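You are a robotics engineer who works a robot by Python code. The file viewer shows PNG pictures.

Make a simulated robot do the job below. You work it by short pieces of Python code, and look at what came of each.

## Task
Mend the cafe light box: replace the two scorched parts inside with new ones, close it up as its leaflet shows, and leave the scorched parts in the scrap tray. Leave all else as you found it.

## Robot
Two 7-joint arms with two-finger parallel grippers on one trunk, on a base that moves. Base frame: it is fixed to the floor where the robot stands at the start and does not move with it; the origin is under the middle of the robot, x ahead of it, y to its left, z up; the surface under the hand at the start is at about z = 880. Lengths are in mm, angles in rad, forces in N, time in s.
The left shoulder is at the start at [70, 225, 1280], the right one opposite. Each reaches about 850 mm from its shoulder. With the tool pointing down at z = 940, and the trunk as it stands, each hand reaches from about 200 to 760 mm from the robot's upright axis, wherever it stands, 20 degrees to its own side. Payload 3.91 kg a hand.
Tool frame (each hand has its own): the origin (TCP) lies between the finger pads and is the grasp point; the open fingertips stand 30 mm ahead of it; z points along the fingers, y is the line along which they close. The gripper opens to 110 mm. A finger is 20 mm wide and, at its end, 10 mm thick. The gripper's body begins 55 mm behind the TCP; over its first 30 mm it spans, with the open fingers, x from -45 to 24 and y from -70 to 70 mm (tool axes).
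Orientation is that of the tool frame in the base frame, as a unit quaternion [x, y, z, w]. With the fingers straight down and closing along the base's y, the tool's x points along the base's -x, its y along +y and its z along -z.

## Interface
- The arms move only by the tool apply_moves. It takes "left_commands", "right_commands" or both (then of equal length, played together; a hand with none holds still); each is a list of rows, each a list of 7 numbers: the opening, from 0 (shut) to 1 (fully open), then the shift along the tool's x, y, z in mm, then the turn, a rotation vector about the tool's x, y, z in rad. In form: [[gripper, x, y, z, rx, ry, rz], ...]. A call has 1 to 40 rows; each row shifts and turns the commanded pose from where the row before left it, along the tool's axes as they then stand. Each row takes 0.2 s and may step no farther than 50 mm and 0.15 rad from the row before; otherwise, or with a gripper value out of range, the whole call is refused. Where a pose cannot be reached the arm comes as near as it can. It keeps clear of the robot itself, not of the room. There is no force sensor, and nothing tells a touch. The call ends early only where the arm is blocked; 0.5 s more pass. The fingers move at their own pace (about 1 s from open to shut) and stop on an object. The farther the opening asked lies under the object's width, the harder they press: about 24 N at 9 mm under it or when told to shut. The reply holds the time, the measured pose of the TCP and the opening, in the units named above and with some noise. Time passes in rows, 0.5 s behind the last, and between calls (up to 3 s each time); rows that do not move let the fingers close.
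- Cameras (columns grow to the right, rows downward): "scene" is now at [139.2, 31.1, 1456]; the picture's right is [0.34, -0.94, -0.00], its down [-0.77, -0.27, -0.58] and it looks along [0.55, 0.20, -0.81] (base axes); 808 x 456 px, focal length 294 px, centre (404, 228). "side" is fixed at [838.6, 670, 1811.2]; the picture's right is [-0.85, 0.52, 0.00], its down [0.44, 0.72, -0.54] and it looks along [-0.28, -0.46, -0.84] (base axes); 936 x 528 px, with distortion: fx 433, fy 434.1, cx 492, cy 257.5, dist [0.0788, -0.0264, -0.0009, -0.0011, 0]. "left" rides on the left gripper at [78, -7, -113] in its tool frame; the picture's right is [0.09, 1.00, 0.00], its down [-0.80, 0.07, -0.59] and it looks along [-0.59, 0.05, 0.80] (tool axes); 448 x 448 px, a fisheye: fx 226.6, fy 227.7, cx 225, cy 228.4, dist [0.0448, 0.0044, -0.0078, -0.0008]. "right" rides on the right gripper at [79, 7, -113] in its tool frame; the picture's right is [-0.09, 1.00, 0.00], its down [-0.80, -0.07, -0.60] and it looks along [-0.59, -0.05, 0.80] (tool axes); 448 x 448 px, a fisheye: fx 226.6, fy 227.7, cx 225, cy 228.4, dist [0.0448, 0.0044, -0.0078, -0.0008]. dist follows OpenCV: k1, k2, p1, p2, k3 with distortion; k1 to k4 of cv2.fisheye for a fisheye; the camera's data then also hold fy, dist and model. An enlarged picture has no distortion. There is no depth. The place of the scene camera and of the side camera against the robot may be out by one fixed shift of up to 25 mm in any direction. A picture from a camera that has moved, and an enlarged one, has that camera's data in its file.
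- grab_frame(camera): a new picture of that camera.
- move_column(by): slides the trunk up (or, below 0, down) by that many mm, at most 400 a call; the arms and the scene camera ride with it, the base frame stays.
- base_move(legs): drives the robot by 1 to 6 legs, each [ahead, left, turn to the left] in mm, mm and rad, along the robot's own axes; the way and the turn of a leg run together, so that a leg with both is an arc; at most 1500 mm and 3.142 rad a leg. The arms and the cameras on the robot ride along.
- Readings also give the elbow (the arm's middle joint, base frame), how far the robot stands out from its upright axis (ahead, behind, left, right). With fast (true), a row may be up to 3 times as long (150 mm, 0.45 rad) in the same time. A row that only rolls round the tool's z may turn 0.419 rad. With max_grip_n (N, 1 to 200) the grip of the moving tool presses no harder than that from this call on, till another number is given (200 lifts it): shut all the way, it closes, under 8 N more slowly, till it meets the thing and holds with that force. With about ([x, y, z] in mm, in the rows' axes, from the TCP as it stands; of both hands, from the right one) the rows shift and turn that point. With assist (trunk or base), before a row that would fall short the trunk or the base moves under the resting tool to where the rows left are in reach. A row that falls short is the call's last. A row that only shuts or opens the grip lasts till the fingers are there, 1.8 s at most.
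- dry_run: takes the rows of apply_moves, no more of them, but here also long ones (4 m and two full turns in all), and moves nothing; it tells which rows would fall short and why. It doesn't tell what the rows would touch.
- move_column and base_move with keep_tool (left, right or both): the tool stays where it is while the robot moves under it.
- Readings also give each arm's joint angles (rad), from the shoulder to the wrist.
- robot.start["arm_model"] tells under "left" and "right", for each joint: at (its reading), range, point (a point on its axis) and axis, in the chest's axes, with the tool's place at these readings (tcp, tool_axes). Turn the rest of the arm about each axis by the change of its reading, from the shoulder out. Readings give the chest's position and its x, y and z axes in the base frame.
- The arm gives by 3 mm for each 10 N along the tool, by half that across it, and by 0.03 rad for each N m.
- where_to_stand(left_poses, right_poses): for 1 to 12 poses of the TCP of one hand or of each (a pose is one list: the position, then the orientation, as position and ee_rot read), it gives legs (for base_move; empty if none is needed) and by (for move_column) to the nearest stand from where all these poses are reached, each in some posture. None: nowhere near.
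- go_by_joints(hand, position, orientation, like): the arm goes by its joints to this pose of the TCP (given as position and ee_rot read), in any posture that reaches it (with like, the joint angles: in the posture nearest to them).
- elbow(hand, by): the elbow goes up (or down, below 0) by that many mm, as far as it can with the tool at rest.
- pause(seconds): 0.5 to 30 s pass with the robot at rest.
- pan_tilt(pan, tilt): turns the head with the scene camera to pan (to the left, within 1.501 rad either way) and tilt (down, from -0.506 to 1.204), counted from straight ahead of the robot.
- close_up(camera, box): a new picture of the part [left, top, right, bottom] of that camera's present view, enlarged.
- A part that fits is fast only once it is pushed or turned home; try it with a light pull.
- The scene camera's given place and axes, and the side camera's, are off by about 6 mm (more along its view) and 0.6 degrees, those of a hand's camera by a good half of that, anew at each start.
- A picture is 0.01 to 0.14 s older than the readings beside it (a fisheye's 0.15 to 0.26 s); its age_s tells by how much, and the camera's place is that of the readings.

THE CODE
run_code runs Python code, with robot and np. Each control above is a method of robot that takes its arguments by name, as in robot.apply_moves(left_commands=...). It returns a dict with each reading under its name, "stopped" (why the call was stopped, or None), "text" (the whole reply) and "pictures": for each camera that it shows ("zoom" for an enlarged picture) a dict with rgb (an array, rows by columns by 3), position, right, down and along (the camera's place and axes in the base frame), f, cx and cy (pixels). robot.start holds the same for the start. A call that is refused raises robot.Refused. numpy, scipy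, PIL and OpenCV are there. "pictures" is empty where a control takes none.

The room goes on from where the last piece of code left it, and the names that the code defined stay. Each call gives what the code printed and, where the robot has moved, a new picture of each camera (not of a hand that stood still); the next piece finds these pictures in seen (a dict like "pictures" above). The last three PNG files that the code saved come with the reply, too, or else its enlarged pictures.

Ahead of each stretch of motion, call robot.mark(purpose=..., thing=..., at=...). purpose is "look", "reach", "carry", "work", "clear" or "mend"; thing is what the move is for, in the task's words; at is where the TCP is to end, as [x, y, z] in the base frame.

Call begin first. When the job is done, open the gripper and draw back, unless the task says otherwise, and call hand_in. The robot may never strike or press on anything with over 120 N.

Request:
begin()

```text
The code runs in /workdir/runs/start0.
clock: 0.0
left_position: [270.2, 409.1, 1108.8]
left_ee_rot: [0.0, 1.0, 0.0, -0.001]
left_finger_gap: 110.0
left_joint angles: [0.559, 2.264, -0.525, 2.388, -1.216, 0.483, 2.108]
left_elbow: [-13.6, 462.2, 1444.0]
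right_position: [443.0, -319.9, 1176.1]
right_ee_rot: [0.0, 1.0, 0.0, -0.001]
right_finger_gap: 110.0
right_joint angles: [-0.354, 2.374, 0.459, 1.909, -1.25, 0.679, 2.358]
right_elbow: [166.9, -424.8, 1480.5]
trunk travel left (down, up): [-775.0, 165.0]
robot x, y, heading: [-0.5, -0.2, 0.003]
stands out: [495.0, 265.0, 541.0, 508.0]
chest position: [2.9, 1.0, 1280.1]
chest axes: [[1.0, 0.0, -0.0024], [0.0, 1.0, -0.0004], [0.0024, 0.0004, 1.0]]
head pan, tilt: [0.342, 0.946]
at 0 s; pictures: scene, right, left, side
```

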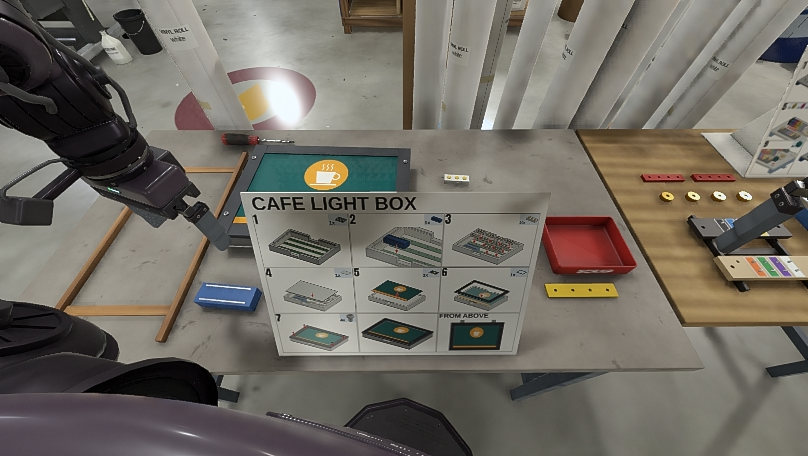

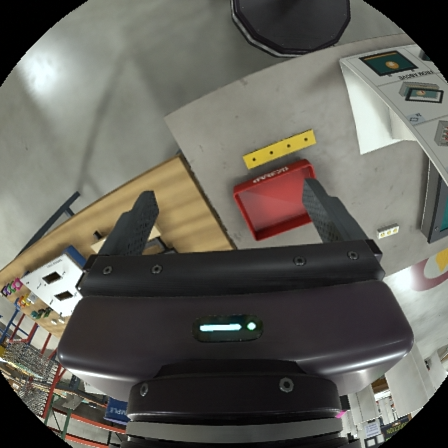

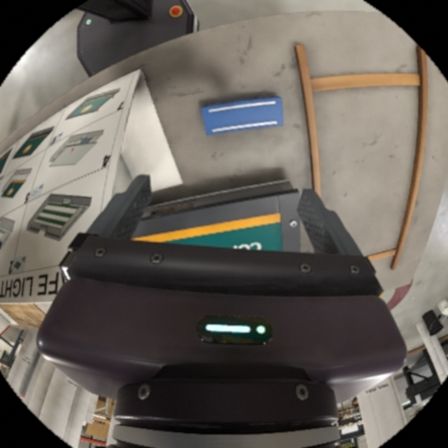

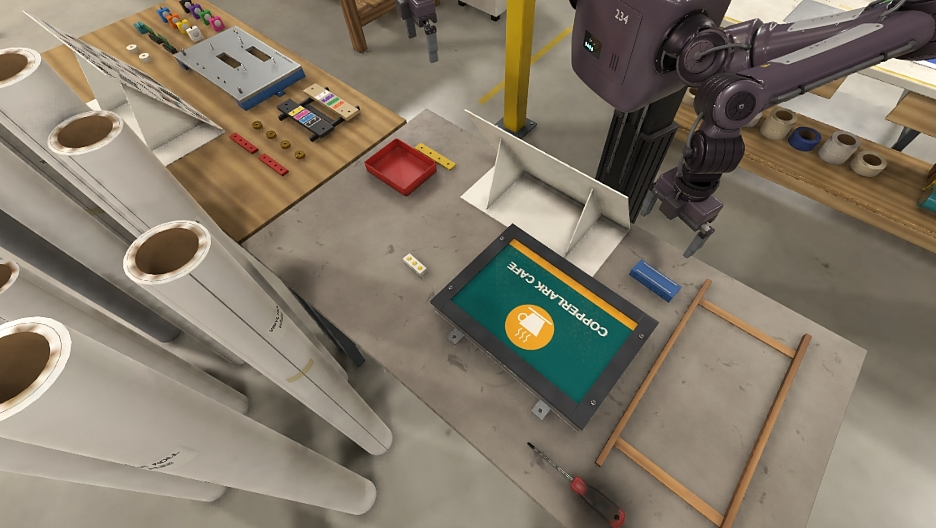

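```python
import numpy as np, cv2, json
from PIL import Image
print(robot.start.keys())
for k,v in robot.start.items():
    if k not in('pictures','text'): print(k, v)
for c,p in robot.start['pictures'].items():
    print(c, {k:(v if k!='rgb' else v.shape) for k,v in p.items()})
r=robot.close_up(camera='scene', box=[240,185,550,360])
print(r['text'])
print(r['pictures']['zoom']['rgb'].shape)
```

```text
dict_keys(['stopped', 'text', 'clock', 'left_position', 'left_ee_rot', 'left_finger_gap', 'left_joint angles', 'left_elbow', 'right_position', 'right_ee_rot', 'right_finger_gap', 'right_joint angles', 'right_elbow', 'trunk travel left (down, up)', 'robot x, y, heading', 'stands out', 'chest position', 'chest axes', 'head pan, tilt', 'pictures', 'arm_model'])
stopped None
clock 0.0
left_position [270.2, 409.1, 1108.8]
left_ee_rot [0.0, 1.0, 0.0, -0.001]
left_finger_gap 110.0
left_joint angles [0.559, 2.264, -0.525, 2.388, -1.216, 0.483, 2.108]
left_elbow [-13.6, 462.2, 1444.0]
right_position [443.0, -319.9, 1176.1]
right_ee_rot [0.0, 1.0, 0.0, -0.001]
right_finger_gap 110.0
right_joint angles [-0.354, 2.374, 0.459, 1.909, -1.25, 0.679, 2.358]
right_elbow [166.9, -424.8, 1480.5]
trunk travel left (down, up) [-775.0, 165.0]
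robot x, y, heading [-0.5, -0.2, 0.003]
stands out [495.0, 265.0, 541.0, 508.0]
chest position [2.9, 1.0, 1280.1]
chest axes [[1.0, 0.0, -0.0024], [0.0, 1.0, -0.0004], [0.0024, 0.0004, 1.0]]
head pan, tilt [0.342, 0.946]
arm_model {'left': {'at': [0.55781, 2.26282, -0.525, 2.38796, -1.21719, 0.48398, 2.10888], 'range': [[-1.15192, 2.96706], [-0.40143, 2.56563], [-2.56563, 2.56563], [0.03491, 2.51327], [-1.46608, 1.46608], [-2.00713, 2.00713], [-3.00197, 3.00197]], 'point': [[66.9, 154.5, 0.4], [66.9, 224.5, 0.4], [36.4, 293.8, 49.1], [-16.1, 461.8, 165.4], [246.4, 379.4, 88.3], [264.5, 409.4, 22.0], [264.7, 409.4, -33.0]], 'axis': [[0.0, -1.0, -0.0004], [0.8471, -0.0002, 0.5315], [0.3392, -0.7697, -0.5409], [-0.0705, 0.5525, -0.8305], [-0.4519, -0.7599, -0.4672], [-0.8587, 0.5125, -0.0031], [-0.0037, -0.0002, 1.0]], 'slides': [False, False, False, False, False, False, False], 'tcp': [265.2, 409.5, -168.0], 'tool_axes': [[-1.0, -0.0001, -0.0037], [-0.0001, 1.0, 0.0002], [0.0037, 0.0002, -1.0]]}, 'right': {'at': [-0.3543, 2.37278, 0.45972, 1.91009, -1.24948, 0.67858, 2.35794], 'range': [[-1.15192, 2.96706], [-0.40143, 2.56563], [-2.56563, 2.56563], [0.03491, 2.51327], [-1.46608, 1.46608], [-2.00713, 2.00713], [-3.00197, 3.00197]], 'point': [[66.9, -155.5, 0.3], [66.9, -225.5, 0.3], [89.2, -288.1, 61.0], [160.1, -427.8, 202.2], [402.3, -287.0, 145.7], [435.8, -320.3, 87.4], [436.1, -320.2, 32.4]], 'axis': [[0.0, -1.0, -0.0004], [-0.9387, -0.0001, 0.3446], [0.2477, -0.6955, 0.6745], [-0.2019, 0.6438, 0.7381], [0.549, -0.5497, 0.6297], [0.7058, 0.7084, 0.003], [0.0038, 0.0004, -1.0]], 'slides': [False, False, False, False, False, False, False], 'tcp': [436.6, -320.2, -102.6], 'tool_axes': [[-1.0, 0.0, -0.0038], [0.0, 1.0, 0.0004], [0.0038, 0.0004, -1.0]]}}
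scene {'position': array([ 139.2,   31.1, 1456. ]), 'right': array([ 3.359e-01, -9.419e-01, -5.000e-04]), 'down': array([-0.7655, -0.2727, -0.5828]), 'along': array([ 0.5488,  0.1961, -0.8126]), 'f': 293.6, 'cx': 404.0, 'cy': 228.0, 'age_s': 0.041, 'rgb': (456, 808, 3)}
right {'position': array([ 365. , -312.7, 1289.1]), 'right': array([8.790e-02, 9.961e-01, 2.000e-04]), 'down': array([ 0.8013, -0.0708,  0.5941]), 'along': array([ 0.5918, -0.052 , -0.8044]), 'f': 226.6, 'cx': 225.0, 'cy': 228.4, 'fy': 227.7, 'dist': array([ 0.0448,  0.0044, -0.0078, -0.0008]), 'model': 'fisheye', 'age_s': 0.201, 'rgb': (448, 448, 3)}
left {'position': array([ 193.6,  403.1, 1223.2]), 'right': array([-0.0867,  0.9962, -0.0013]), 'down': array([0.8012, 0.0706, 0.5943]), 'along': array([ 0.5921,  0.0505, -0.8042]), 'f': 226.6, 'cx': 225.0, 'cy': 228.4, 'fy': 227.7, 'dist': array([ 0.0448,  0.0044, -0.0078, -0.0008]), 'model': 'fisheye', 'age_s': 0.172, 'rgb': (448, 448, 3)}
side {'position': array([ 838.6,  670. , 1811.2]), 'right': array([-0.8519,  0.5238,  0.    ]), 'down': array([ 0.4398,  0.7152, -0.5432]), 'along': array([-0.2845, -0.4627, -0.8396]), 'f': 433.0, 'cx': 492.0, 'cy': 257.5, 'fy': 434.1, 'dist': array([ 0.0788, -0.0264, -0.0009, -0.0011,  0.    ]), 'model': 'radial', 'age_s': 0.069, 'rgb': (528, 936, 3)}
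2.61 times; it has an f, cx and cy of its own
(456, 808, 3)
at 0 s; pictures: 002_zoom.png
```

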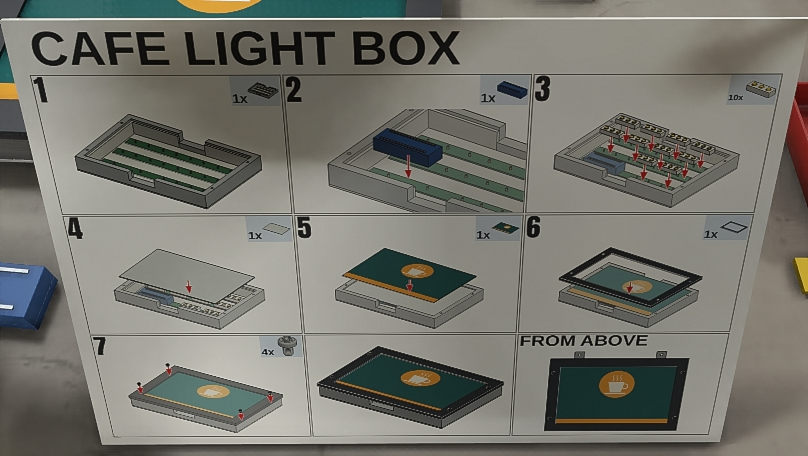

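```python
def zoom(cam, box, name=None, scale=1):
    r=robot.close_up(camera=cam, box=[int(b) for b in box])
    p=r['pictures']['zoom']
    if name:
        im=Image.fromarray(p['rgb'])
        if scale!=1: im=im.resize((int(im.width*scale),int(im.height*scale)),Image.LANCZOS)
        im.save(name)
    return p
def sheet(ps,name,cols=2):
    ims=[p['rgb'] if isinstance(p,dict) else p for p in ps]
    h=max(i.shape[0] for i in ims); w=max(i.shape[1] for i in ims)
    rows=(len(ims)+cols-1)//cols
    S=np.zeros((h*rows,w*cols,3),np.uint8)
    for k,i in enumerate(ims):
        S[(k//cols)*h:(k//cols)*h+i.shape[0],(k%cols)*w:(k%cols)*w+i.shape[1]]=i
    Image.fromarray(S).save(name)
a=[zoom('scene',b) for b in ([245,210,355,272],[345,210,455,272],[438,210,548,272],[255,262,365,324])]
sheet(a,'a.png')
a=[zoom('scene',b) for b in ([345,262,455,324],[432,262,542,324],[262,302,372,364],[345,302,455,364])]
sheet(a,'b.png')
a=[zoom('scene',b) for b in ([425,302,535,364],)]
sheet(a,'c.png',1)
```

```text
at 0 s; pictures: a.png, b.png, c.png
```

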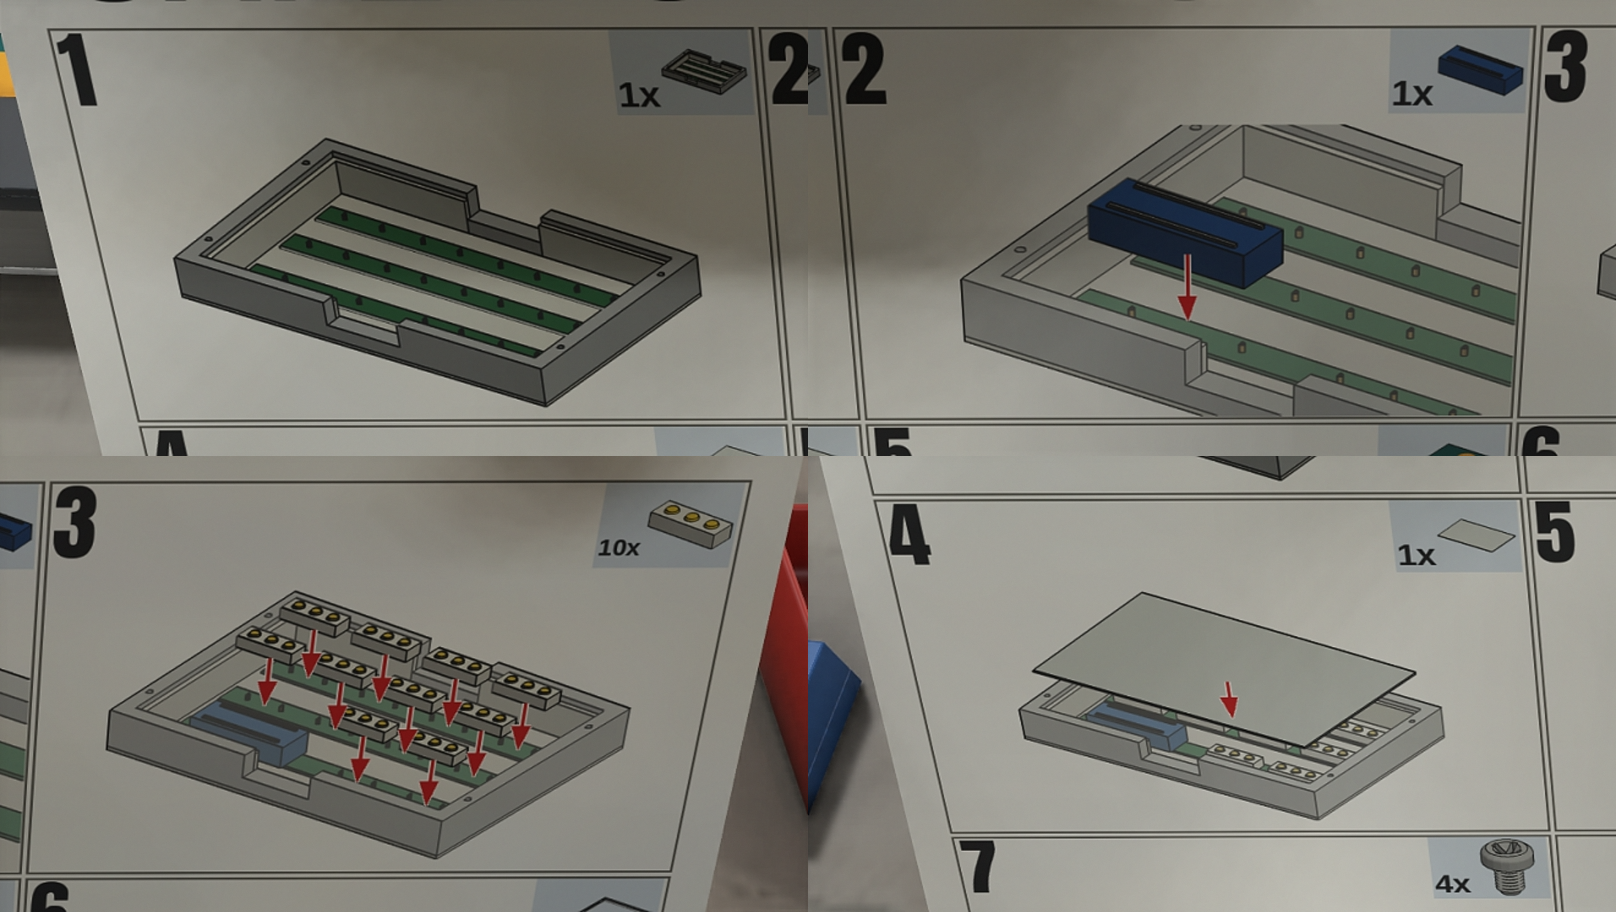

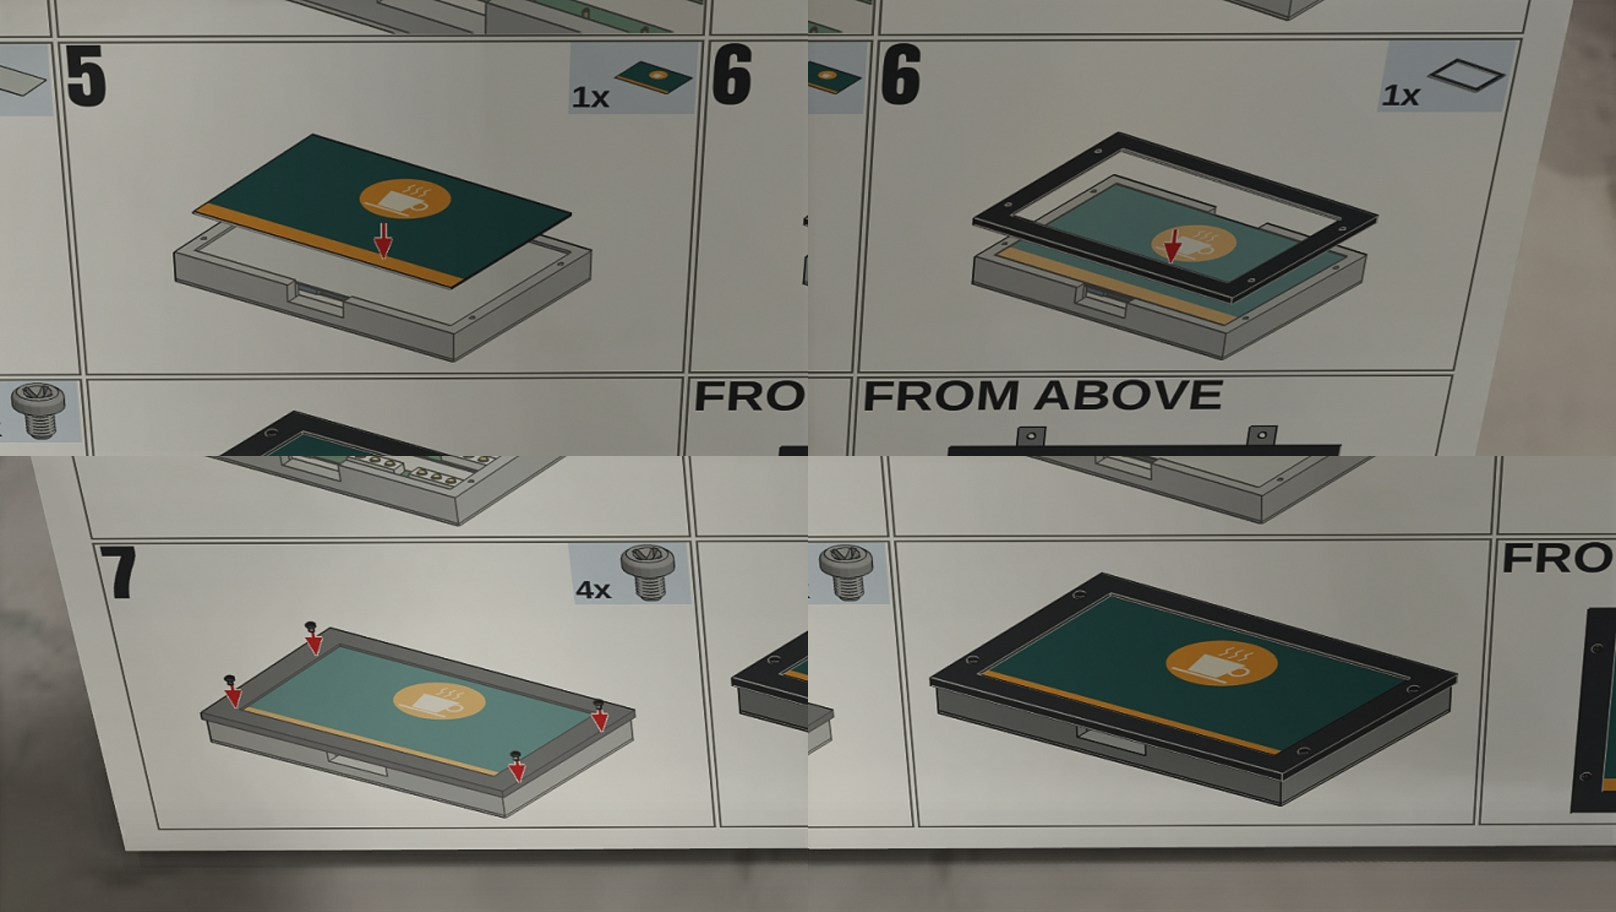

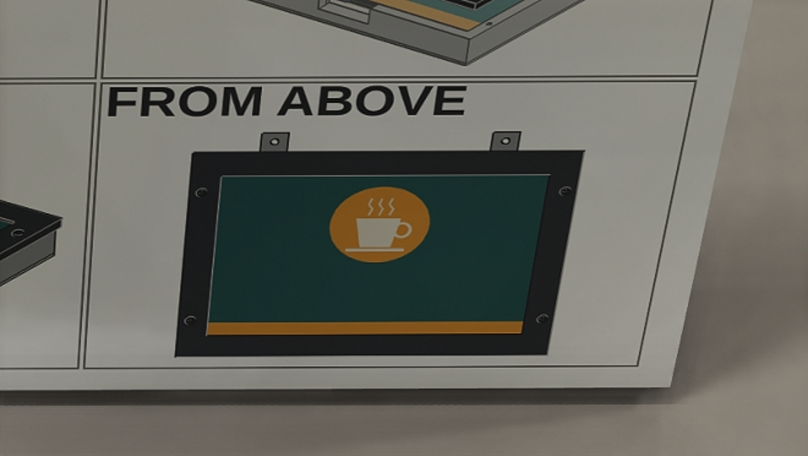

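```python
zs1=zoom('side',[400,200,720,450],'a.png',1.6)
zs2=zoom('side',[500,420,660,528],'b.png',1.3)
zs3=zoom('side',[560,250,880,528],'c.png',1.6)
for z in (zs1,zs2,zs3): print({k:(v if k!='rgb' else v.shape) for k,v in z.items()})
```

```text
{'position': array([ 838.6,  670. , 1811.2]), 'right': array([-0.8519,  0.5238,  0.    ]), 'down': array([ 0.4398,  0.7152, -0.5432]), 'along': array([-0.2845, -0.4627, -0.8396]), 'f': 923.7, 'cx': 326.7, 'cy': 121.8, 'age_s': 0.069, 'rgb': (526, 936, 3)}
{'position': array([ 838.6,  670. , 1811.2]), 'right': array([-0.8519,  0.5238,  0.    ]), 'down': array([ 0.4398,  0.7152, -0.5432]), 'along': array([-0.2845, -0.4627, -0.8396]), 'f': 2183.3, 'cx': 31.7, 'cy': -803.0, 'age_s': 0.069, 'rgb': (526, 936, 3)}
{'position': array([ 838.6,  670. , 1811.2]), 'right': array([-0.8519,  0.5238,  0.    ]), 'down': array([ 0.4398,  0.7152, -0.5432]), 'along': array([-0.2845, -0.4627, -0.8396]), 'f': 840.9, 'cx': 41.5, 'cy': 14.4, 'age_s': 0.069, 'rgb': (526, 936, 3)}
at 0 s; pictures: a.png, b.png, c.png
```

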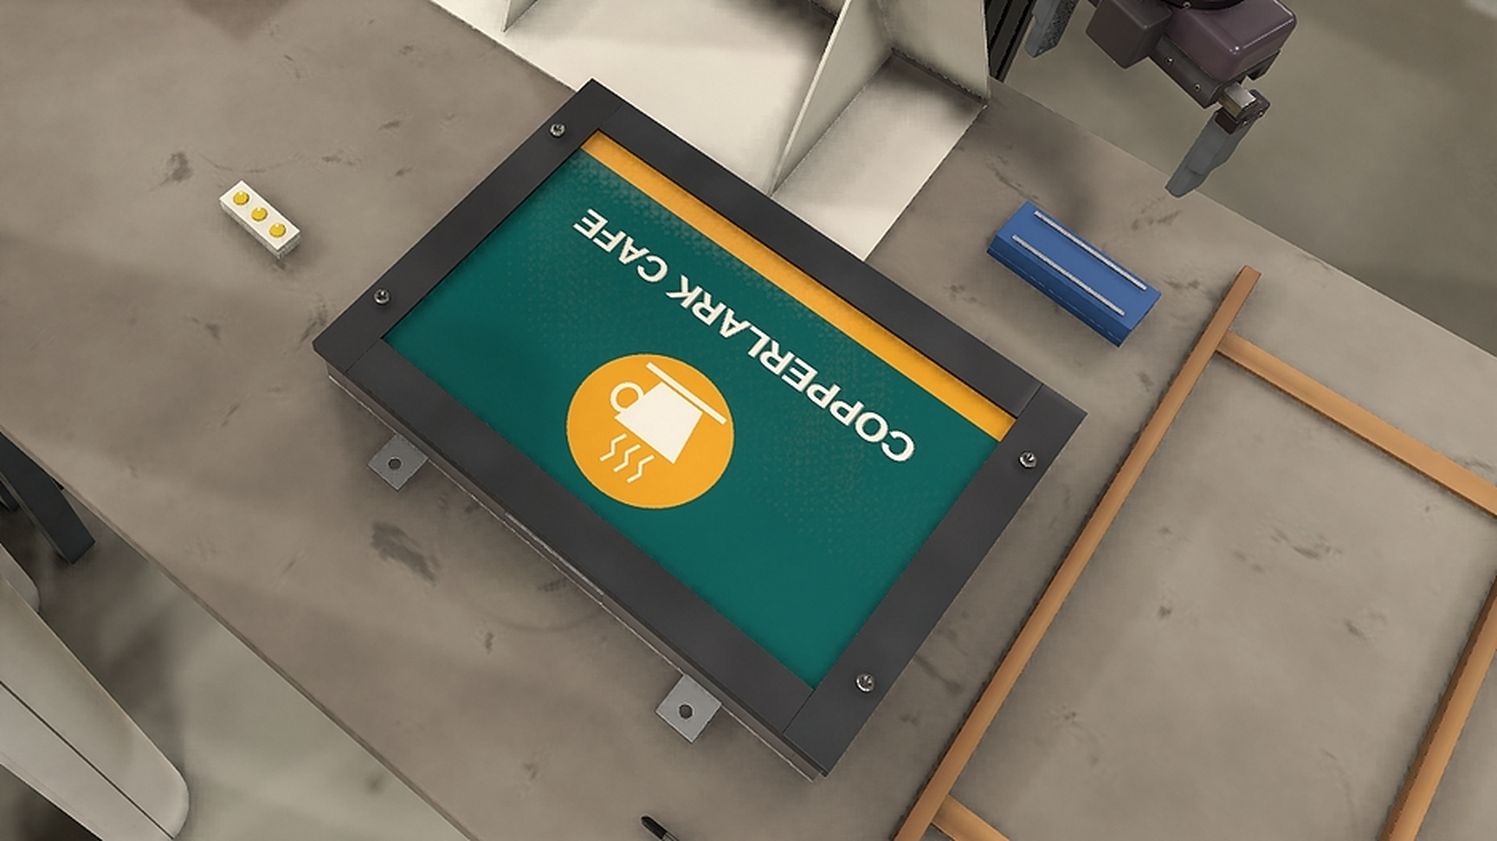

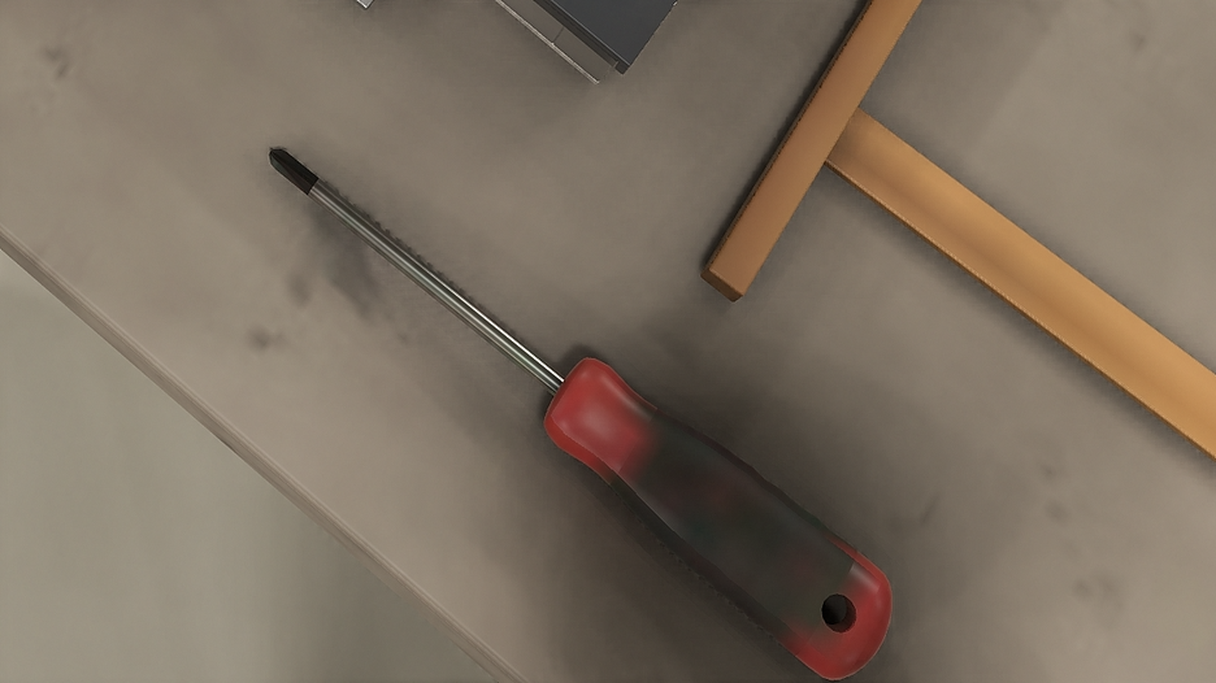

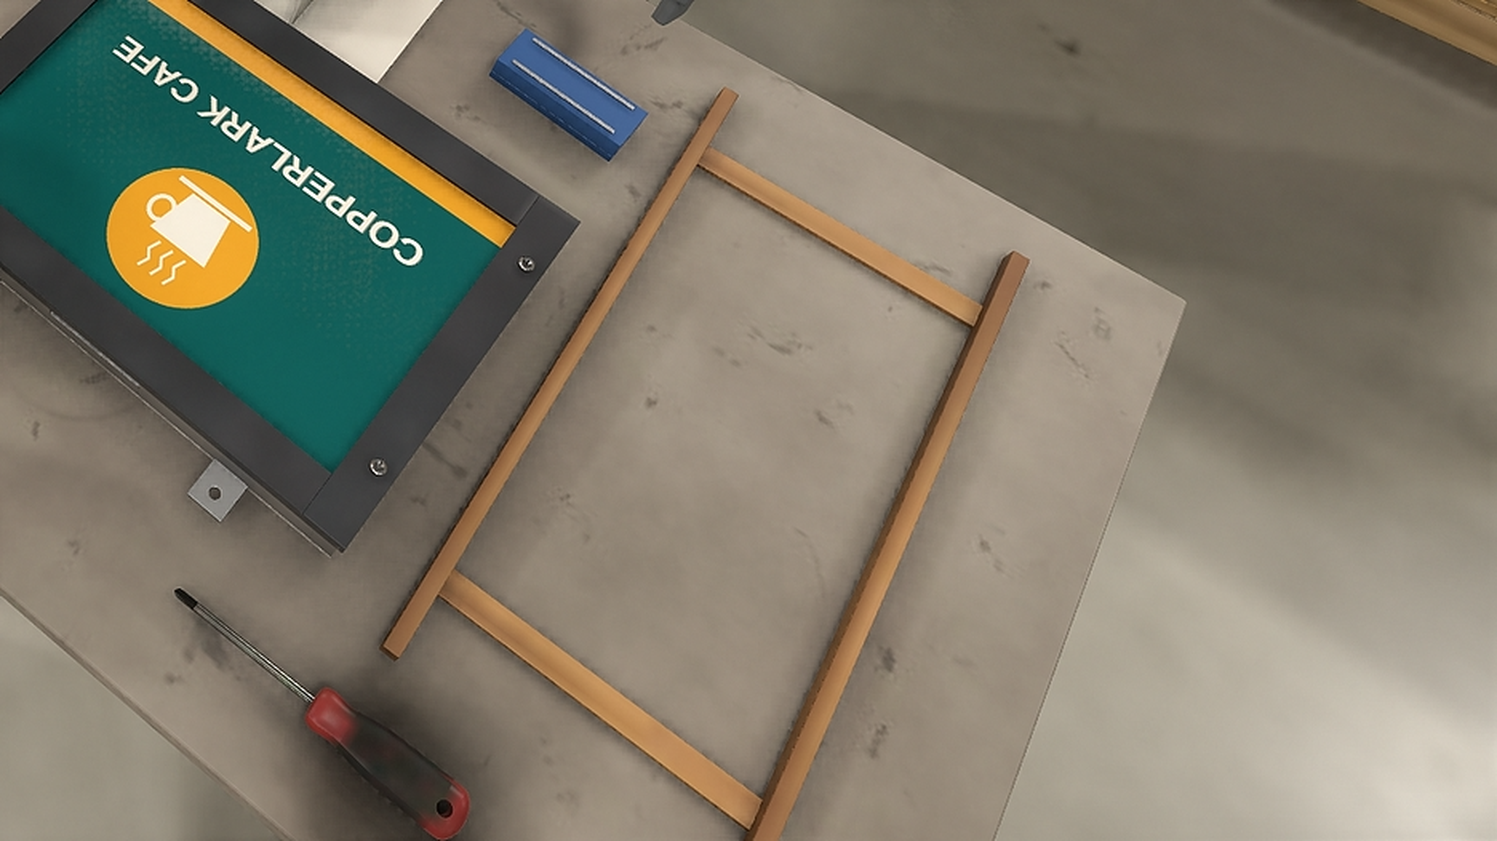

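```python
a=[zoom('side',b) for b in ([560,380,640,425],[610,315,690,360],[470,218,550,263],[420,270,500,315])]
sheet(a,'a.png')
a=[zoom('scene',b) for b in ([530,205,660,305],[535,270,635,310],[210,120,320,170],[180,200,300,320])]
sheet(a,'b.png')
a=[zoom('right',b) for b in ([225,110,335,240],[235,120,325,175])]+[zoom('left',b) for b in ([120,150,330,260],[180,70,320,150])]
sheet(a,'c.png')
```

```text
at 0 s; pictures: a.png, b.png, c.png
```

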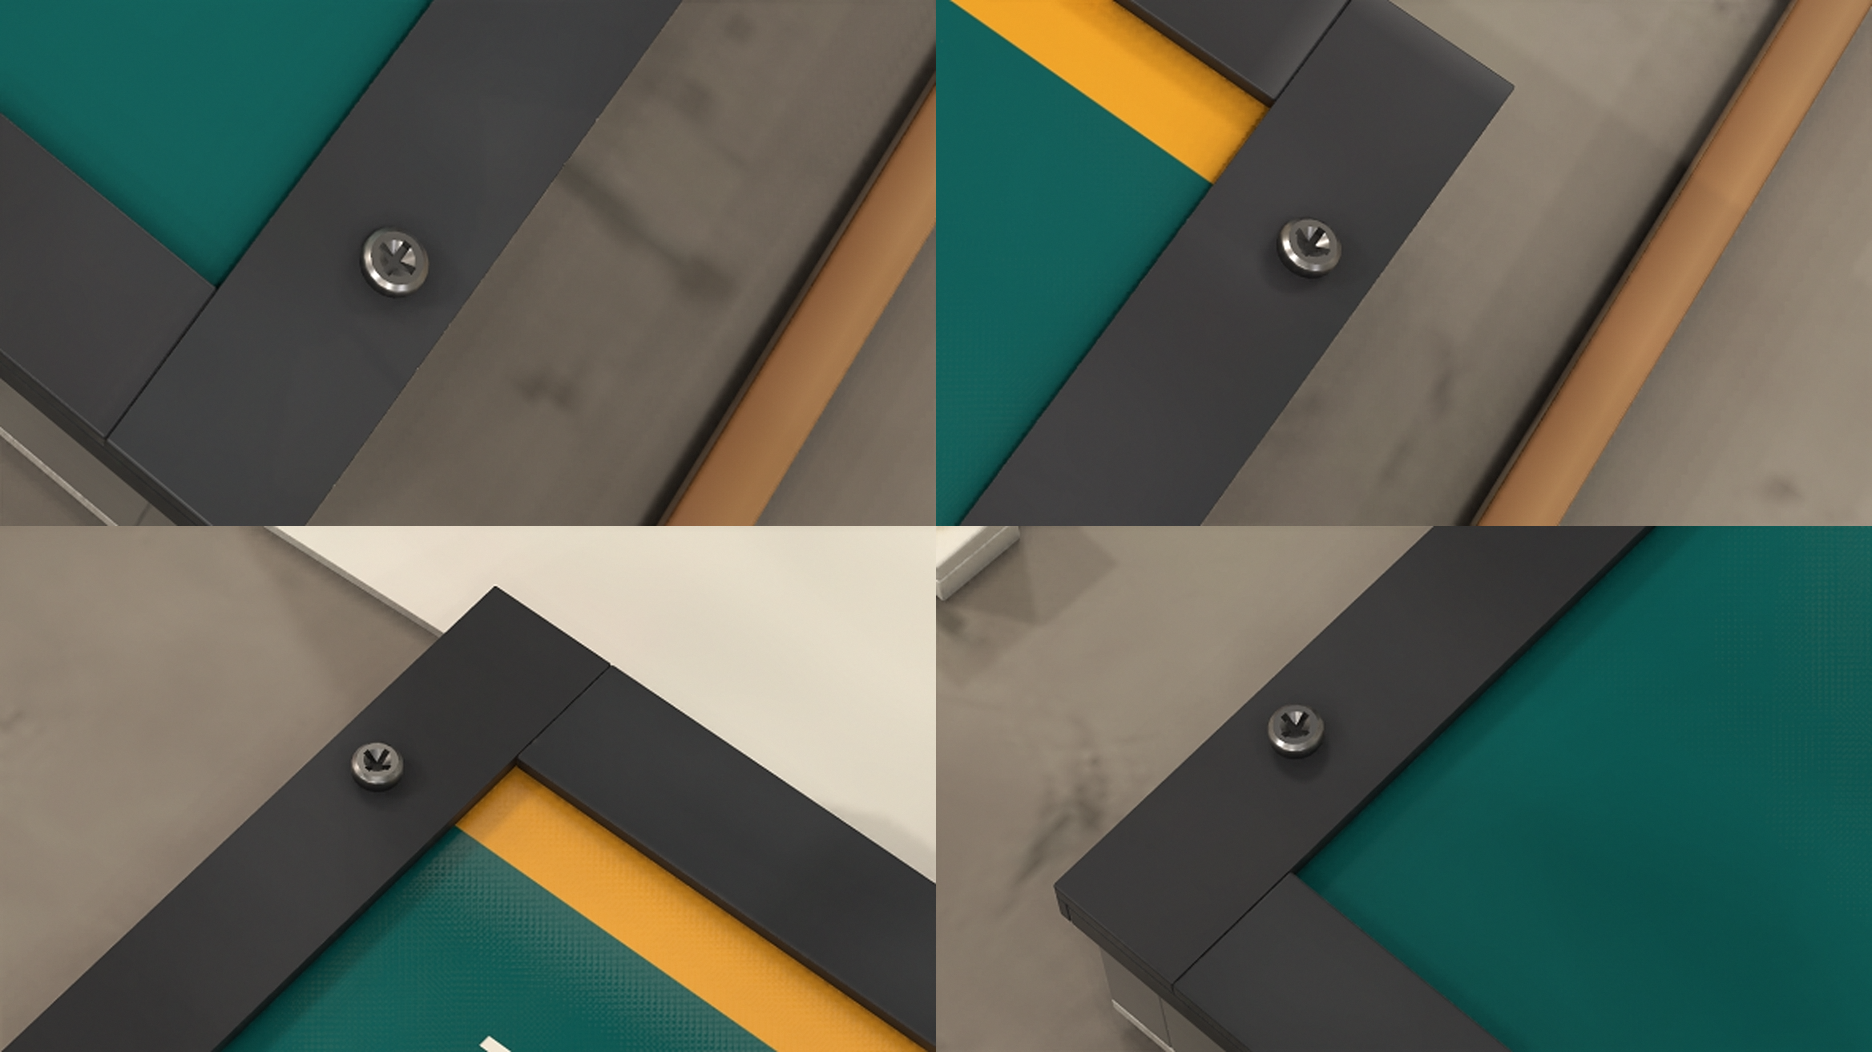

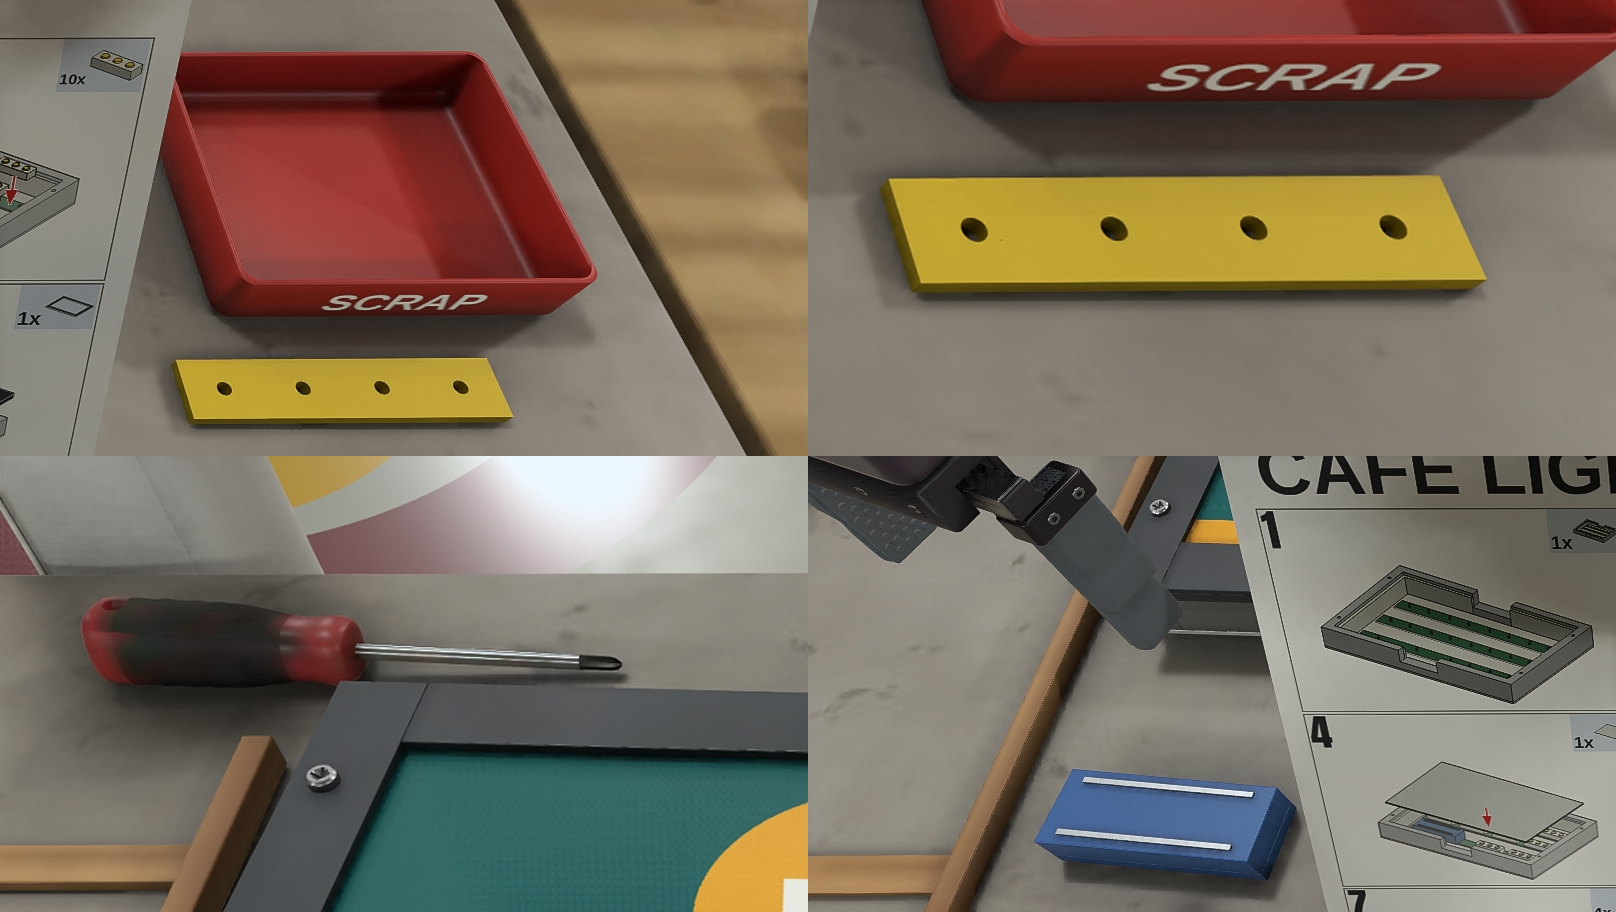

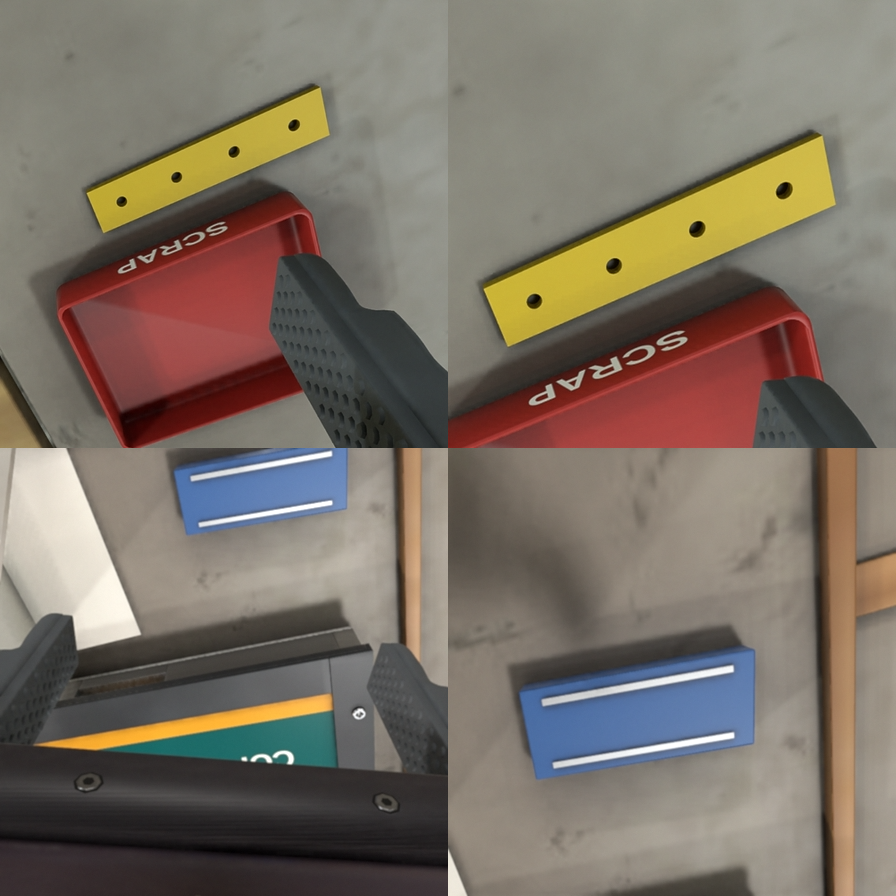

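```python
from scipy.spatial.transform import Rotation as Rot
from scipy.optimize import least_squares
np.set_printoptions(precision=2, suppress=True, linewidth=160)
def camR(p): # columns = right, down, along
    M=np.stack([p['right'],p['down'],p['along']],1).astype(float)
    U,S,Vt=np.linalg.svd(M); return U@Vt
def ray_cam(p,uv):
    uv=np.array(uv,float).reshape(-1,1,2)
    K=np.array([[p['f'],0,p['cx']],[0,p.get('fy',p['f']),p['cy']],[0,0,1]])
    if p.get('model')=='fisheye':
        n=cv2.fisheye.undistortPoints(uv,K,np.array(p['dist'],float)).reshape(-1,2)
    elif p.get('model')=='radial':
        n=cv2.undistortPoints(uv,K,np.array(p['dist'],float)).reshape(-1,2)
    else:
        n=(uv.reshape(-1,2)-[p['cx'],p['cy']])/[p['f'],p.get('fy',p['f'])]
    d=np.c_[n,np.ones(len(n))]; return d/np.linalg.norm(d,axis=1,keepdims=True)
def ray(p,uv):
    return np.array(p['position'],float), (camR(p)@ray_cam(p,uv)[0])
def onz(p,uv,z):
    o,d=ray(p,uv); return o+d*(z-o[2])/d[2]
def proj(p,X):
    X=np.array(X,float).reshape(-1,3)
    c=(X-p['position'])@camR(p)
    K=np.array([[p['f'],0,p['cx']],[0,p.get('fy',p['f']),p['cy']],[0,0,1]])
    if p.get('model')=='fisheye':
        r=np.hypot(c[:,0],c[:,1]); th=np.arctan2(r,c[:,2]); k=p['dist']
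        td=th*(1+k[0]*th**2+k[1]*th**4+k[2]*th**6+k[3]*th**8)
        n=c[:,:2]/np.maximum(r,1e-9)[:,None]*td[:,None]
        return n*[K[0,0],K[1,1]]+[K[0,2],K[1,2]]
    elif p.get('model')=='radial':
        return cv2.projectPoints(c,np.zeros(3),np.zeros(3),K,np.array(p['dist'],float))[0].reshape(-1,2)
    return c[:,:2]/c[:,2:]*[K[0,0],K[1,1]]+[K[0,2],K[1,2]]
def tri(rays):
    A=np.zeros((3,3));b=np.zeros(3)
    for o,d in rays:
        M=np.eye(3)-np.outer(d,d);A+=M;b+=M@o
    X=np.linalg.solve(A,b)
    return X,[float(np.linalg.norm(np.cross(X-o,d))) for o,d in rays]
P0=robot.start['pictures']
def zat(cam,uv,w=None):
    W,H={'scene':(808,456),'side':(936,528),'left':(448,448),'right':(448,448)}[cam]
    if w is None: w=W/6
    h=w*H/W
    u=min(max(uv[0],w/2),W-w/2); v=min(max(uv[1],h/2),H-h/2)
    return robot.close_up(camera=cam,box=[int(round(u-w/2)),int(round(v-h/2)),int(round(u+w/2)),int(round(v+h/2))])['pictures']['zoom']
pts={'scrFL':[('scene',(254,158)),('side',(594,402))],'scrFR':[('scene',(405,161)),('side',(451,287))],
'led':[('scene',(457,178)),('side',(414,264)),('right',(388,231))],
'tip':[('scene',(294,142)),('side',(529,443))],
'scrNL':[('side',(641,336)),('left',(294,224))],
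'y1':[('scene',(557,290.5)),('right',(305,140)),('side',(422,149))],
'blue':[('scene',(228,296)),('left',(243,115)),('side',(656,278))]}
for k,v in pts.items():
    print(k,tri([ray(P0[c],uv) for c,uv in v]))
for nm,uv in dict(tFR=(430,110),tNL=(868,348),tFLish=(243,246)).items(): print(nm,onz(P0['side'],uv,880))
for nm,uv in dict(a=(703,368),b=(575,130),c=(215,372),d=(140,130)).items(): print(nm,onz(P0['scene'],uv,880))
```

```text
scrFL (array([554.59, 581.92, 956.27]), [0.08057013074803554, 0.08057013074765813])
scrFR (array([669.44, 218.29, 958.28]), [0.5125678282083355, 0.5125678282082996])
led (array([705.39,  83.74, 899.59]), [8.201219178684491, 1.3552362856070441, 7.76457990166071])
tip (array([694.09, 570.94, 905.5 ]), [0.45535506057814357, 0.4553550605781519])
scrNL (array([380.3 , 525.82, 945.57]), [0.022303236022148315, 0.022303236022056416])
y1 (array([ 485.48, -196.63,  919.88]), [29.961547800298, 22.206022124678004, 49.60466287237859])
blue (array([235.66, 429.35, 916.32]), [0.8642578482725095, 0.5127946584689463, 0.567167658223504])
tFR [ 396.82 -431.31  880.  ]
tNL [-51.75 785.83 880.  ]
tFLish [1044.46 -204.18  880.  ]
a [ 416.83 -440.43  880.  ]
b [1070.64 -212.43  880.  ]
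c [116.71 381.85 880.  ]
d [ 607.61 1088.7   880.  ]
at 0 s; pictures: none, as the robot has not moved
```

```python
from PIL import ImageDraw
def unproj_to_zoom(p0,z,uv):
    o,d=ray(p0,uv); return proj(z,o+d*500)[0]
def crops(items,name,half=50,sc=3,cols=5,base=None):
    """items: (label,cam,uv native). returns dict label->(zoompic, x0,y0,sc)"""
    out={};tiles=[]
    for lab,cam,uv in items:
        p0=(base or P0)[cam]
        z=zat(cam,uv)
        c=unproj_to_zoom(p0,z,uv)
        x0=int(round(c[0]))-half;y0=int(round(c[1]))-half
        im=Image.fromarray(z['rgb']).crop((x0,y0,x0+2*half,y0+2*half)).resize((2*half*sc,2*half*sc),Image.BICUBIC)
        a=np.array(im).astype(float); lo,hi=np.percentile(a,0.5),np.percentile(a,99.5); a=np.clip((a-lo)/(max(hi-lo,40))*255,0,255)
        im=Image.fromarray(a.astype(np.uint8))
        d=ImageDraw.Draw(im); d.text((3,3),lab+' '+cam,fill=(255,0,255)); d.rectangle([0,0,im.width-1,im.height-1],outline=(0,255,255))
        k=len(tiles); out[(lab,cam)]=(z,x0-((k%cols)*2*half),y0-((k//cols)*2*half),sc)
        tiles.append(np.array(im))
    sheet(tiles,name,cols)
    return out
def pick(out,key,xy):
    z,x0,y0,sc=out[key]
    uv=(x0+(xy[0]+0.5)/sc-0.5,y0+(xy[1]+0.5)/sc-0.5)
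    return ray_cam(z,uv)[0]   # unit ray in camera axes
side_items=[('sFL','side',(594,402)),('sFR','side',(451,287)),('sNL','side',(641,336)),('sNR','side',(502,238)),
('oFL','side',(582,428)),('oFR','side',(430,301)),('oNL','side',(658,322)),('oNR','side',(513,223)),
('iFL','side',(579,404)),('iFR','side',(451,300)),('iNL','side',(638,323)),('iNR','side',(514,238)),
('led','side',(414,264)),('tip','side',(529,443)),('y1','side',(448,164)),('y4','side',(422,149)),
('bNL','side',(681,287)),('bNR','side',(641,260)),('bFL','side',(671,298)),('bFR','side',(630,270)),
('r1N','side',(708,281)),('r2N','side',(808,336)),('r1F','side',(599,463)),('lTL','side',(628,196)),('lTR','side',(466,110))]
oS=crops(side_items,'a.png')
scene_items=[('sFL','scene',(254,158)),('sFR','scene',(405,161)),('sNL','scene',(236,221)),('oFL','scene',(256,145)),('oFR','scene',(411,149)),('oNL','scene',(227,235)),
('iFL','scene',(265,153)),('iFR','scene',(397,156)),('iNL','scene',(238,223)),('led','scene',(457,178)),('tip','scene',(294,142)),('y1','scene',(557,290.5)),('y4','scene',(607,290)),
('bNL','scene',(194,300)),('bNR','scene',(251,308)),('bFL','scene',(203,283)),('bFR','scene',(257,288)),('r1N','scene',(159,340)),('r1F','scene',(245,153)),('lTL','scene',(241,192)),('lTR','scene',(550,193)),('lBL','scene',(279,355)),('lBR','scene',(517,354)),('tNR','scene',(703,368)),('tFR','scene',(575,130))]
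oC=crops(scene_items,'b.png')
hand_items=[('sNL','left',(294,224)),('oNL','left',(298,192)),('iNL','left',(281,215)),('bNL','left',(281,97)),('bNR','left',(202,107)),('bFL','left',(283,125)),('bFR','left',(207,134)),('r1N','left',(299,43)),('r2N','left',(422,47)),('lBL','left',(140,69)),
('y1','right',(305,140)),('y4','right',(254,159)),('led','right',(388,231)),('tNR','right',(164,117)),('lBR','right',(341,60))]
oH=crops(hand_items,'c.png')
```

```text
at 0 s; pictures: a.png, b.png, c.png
```

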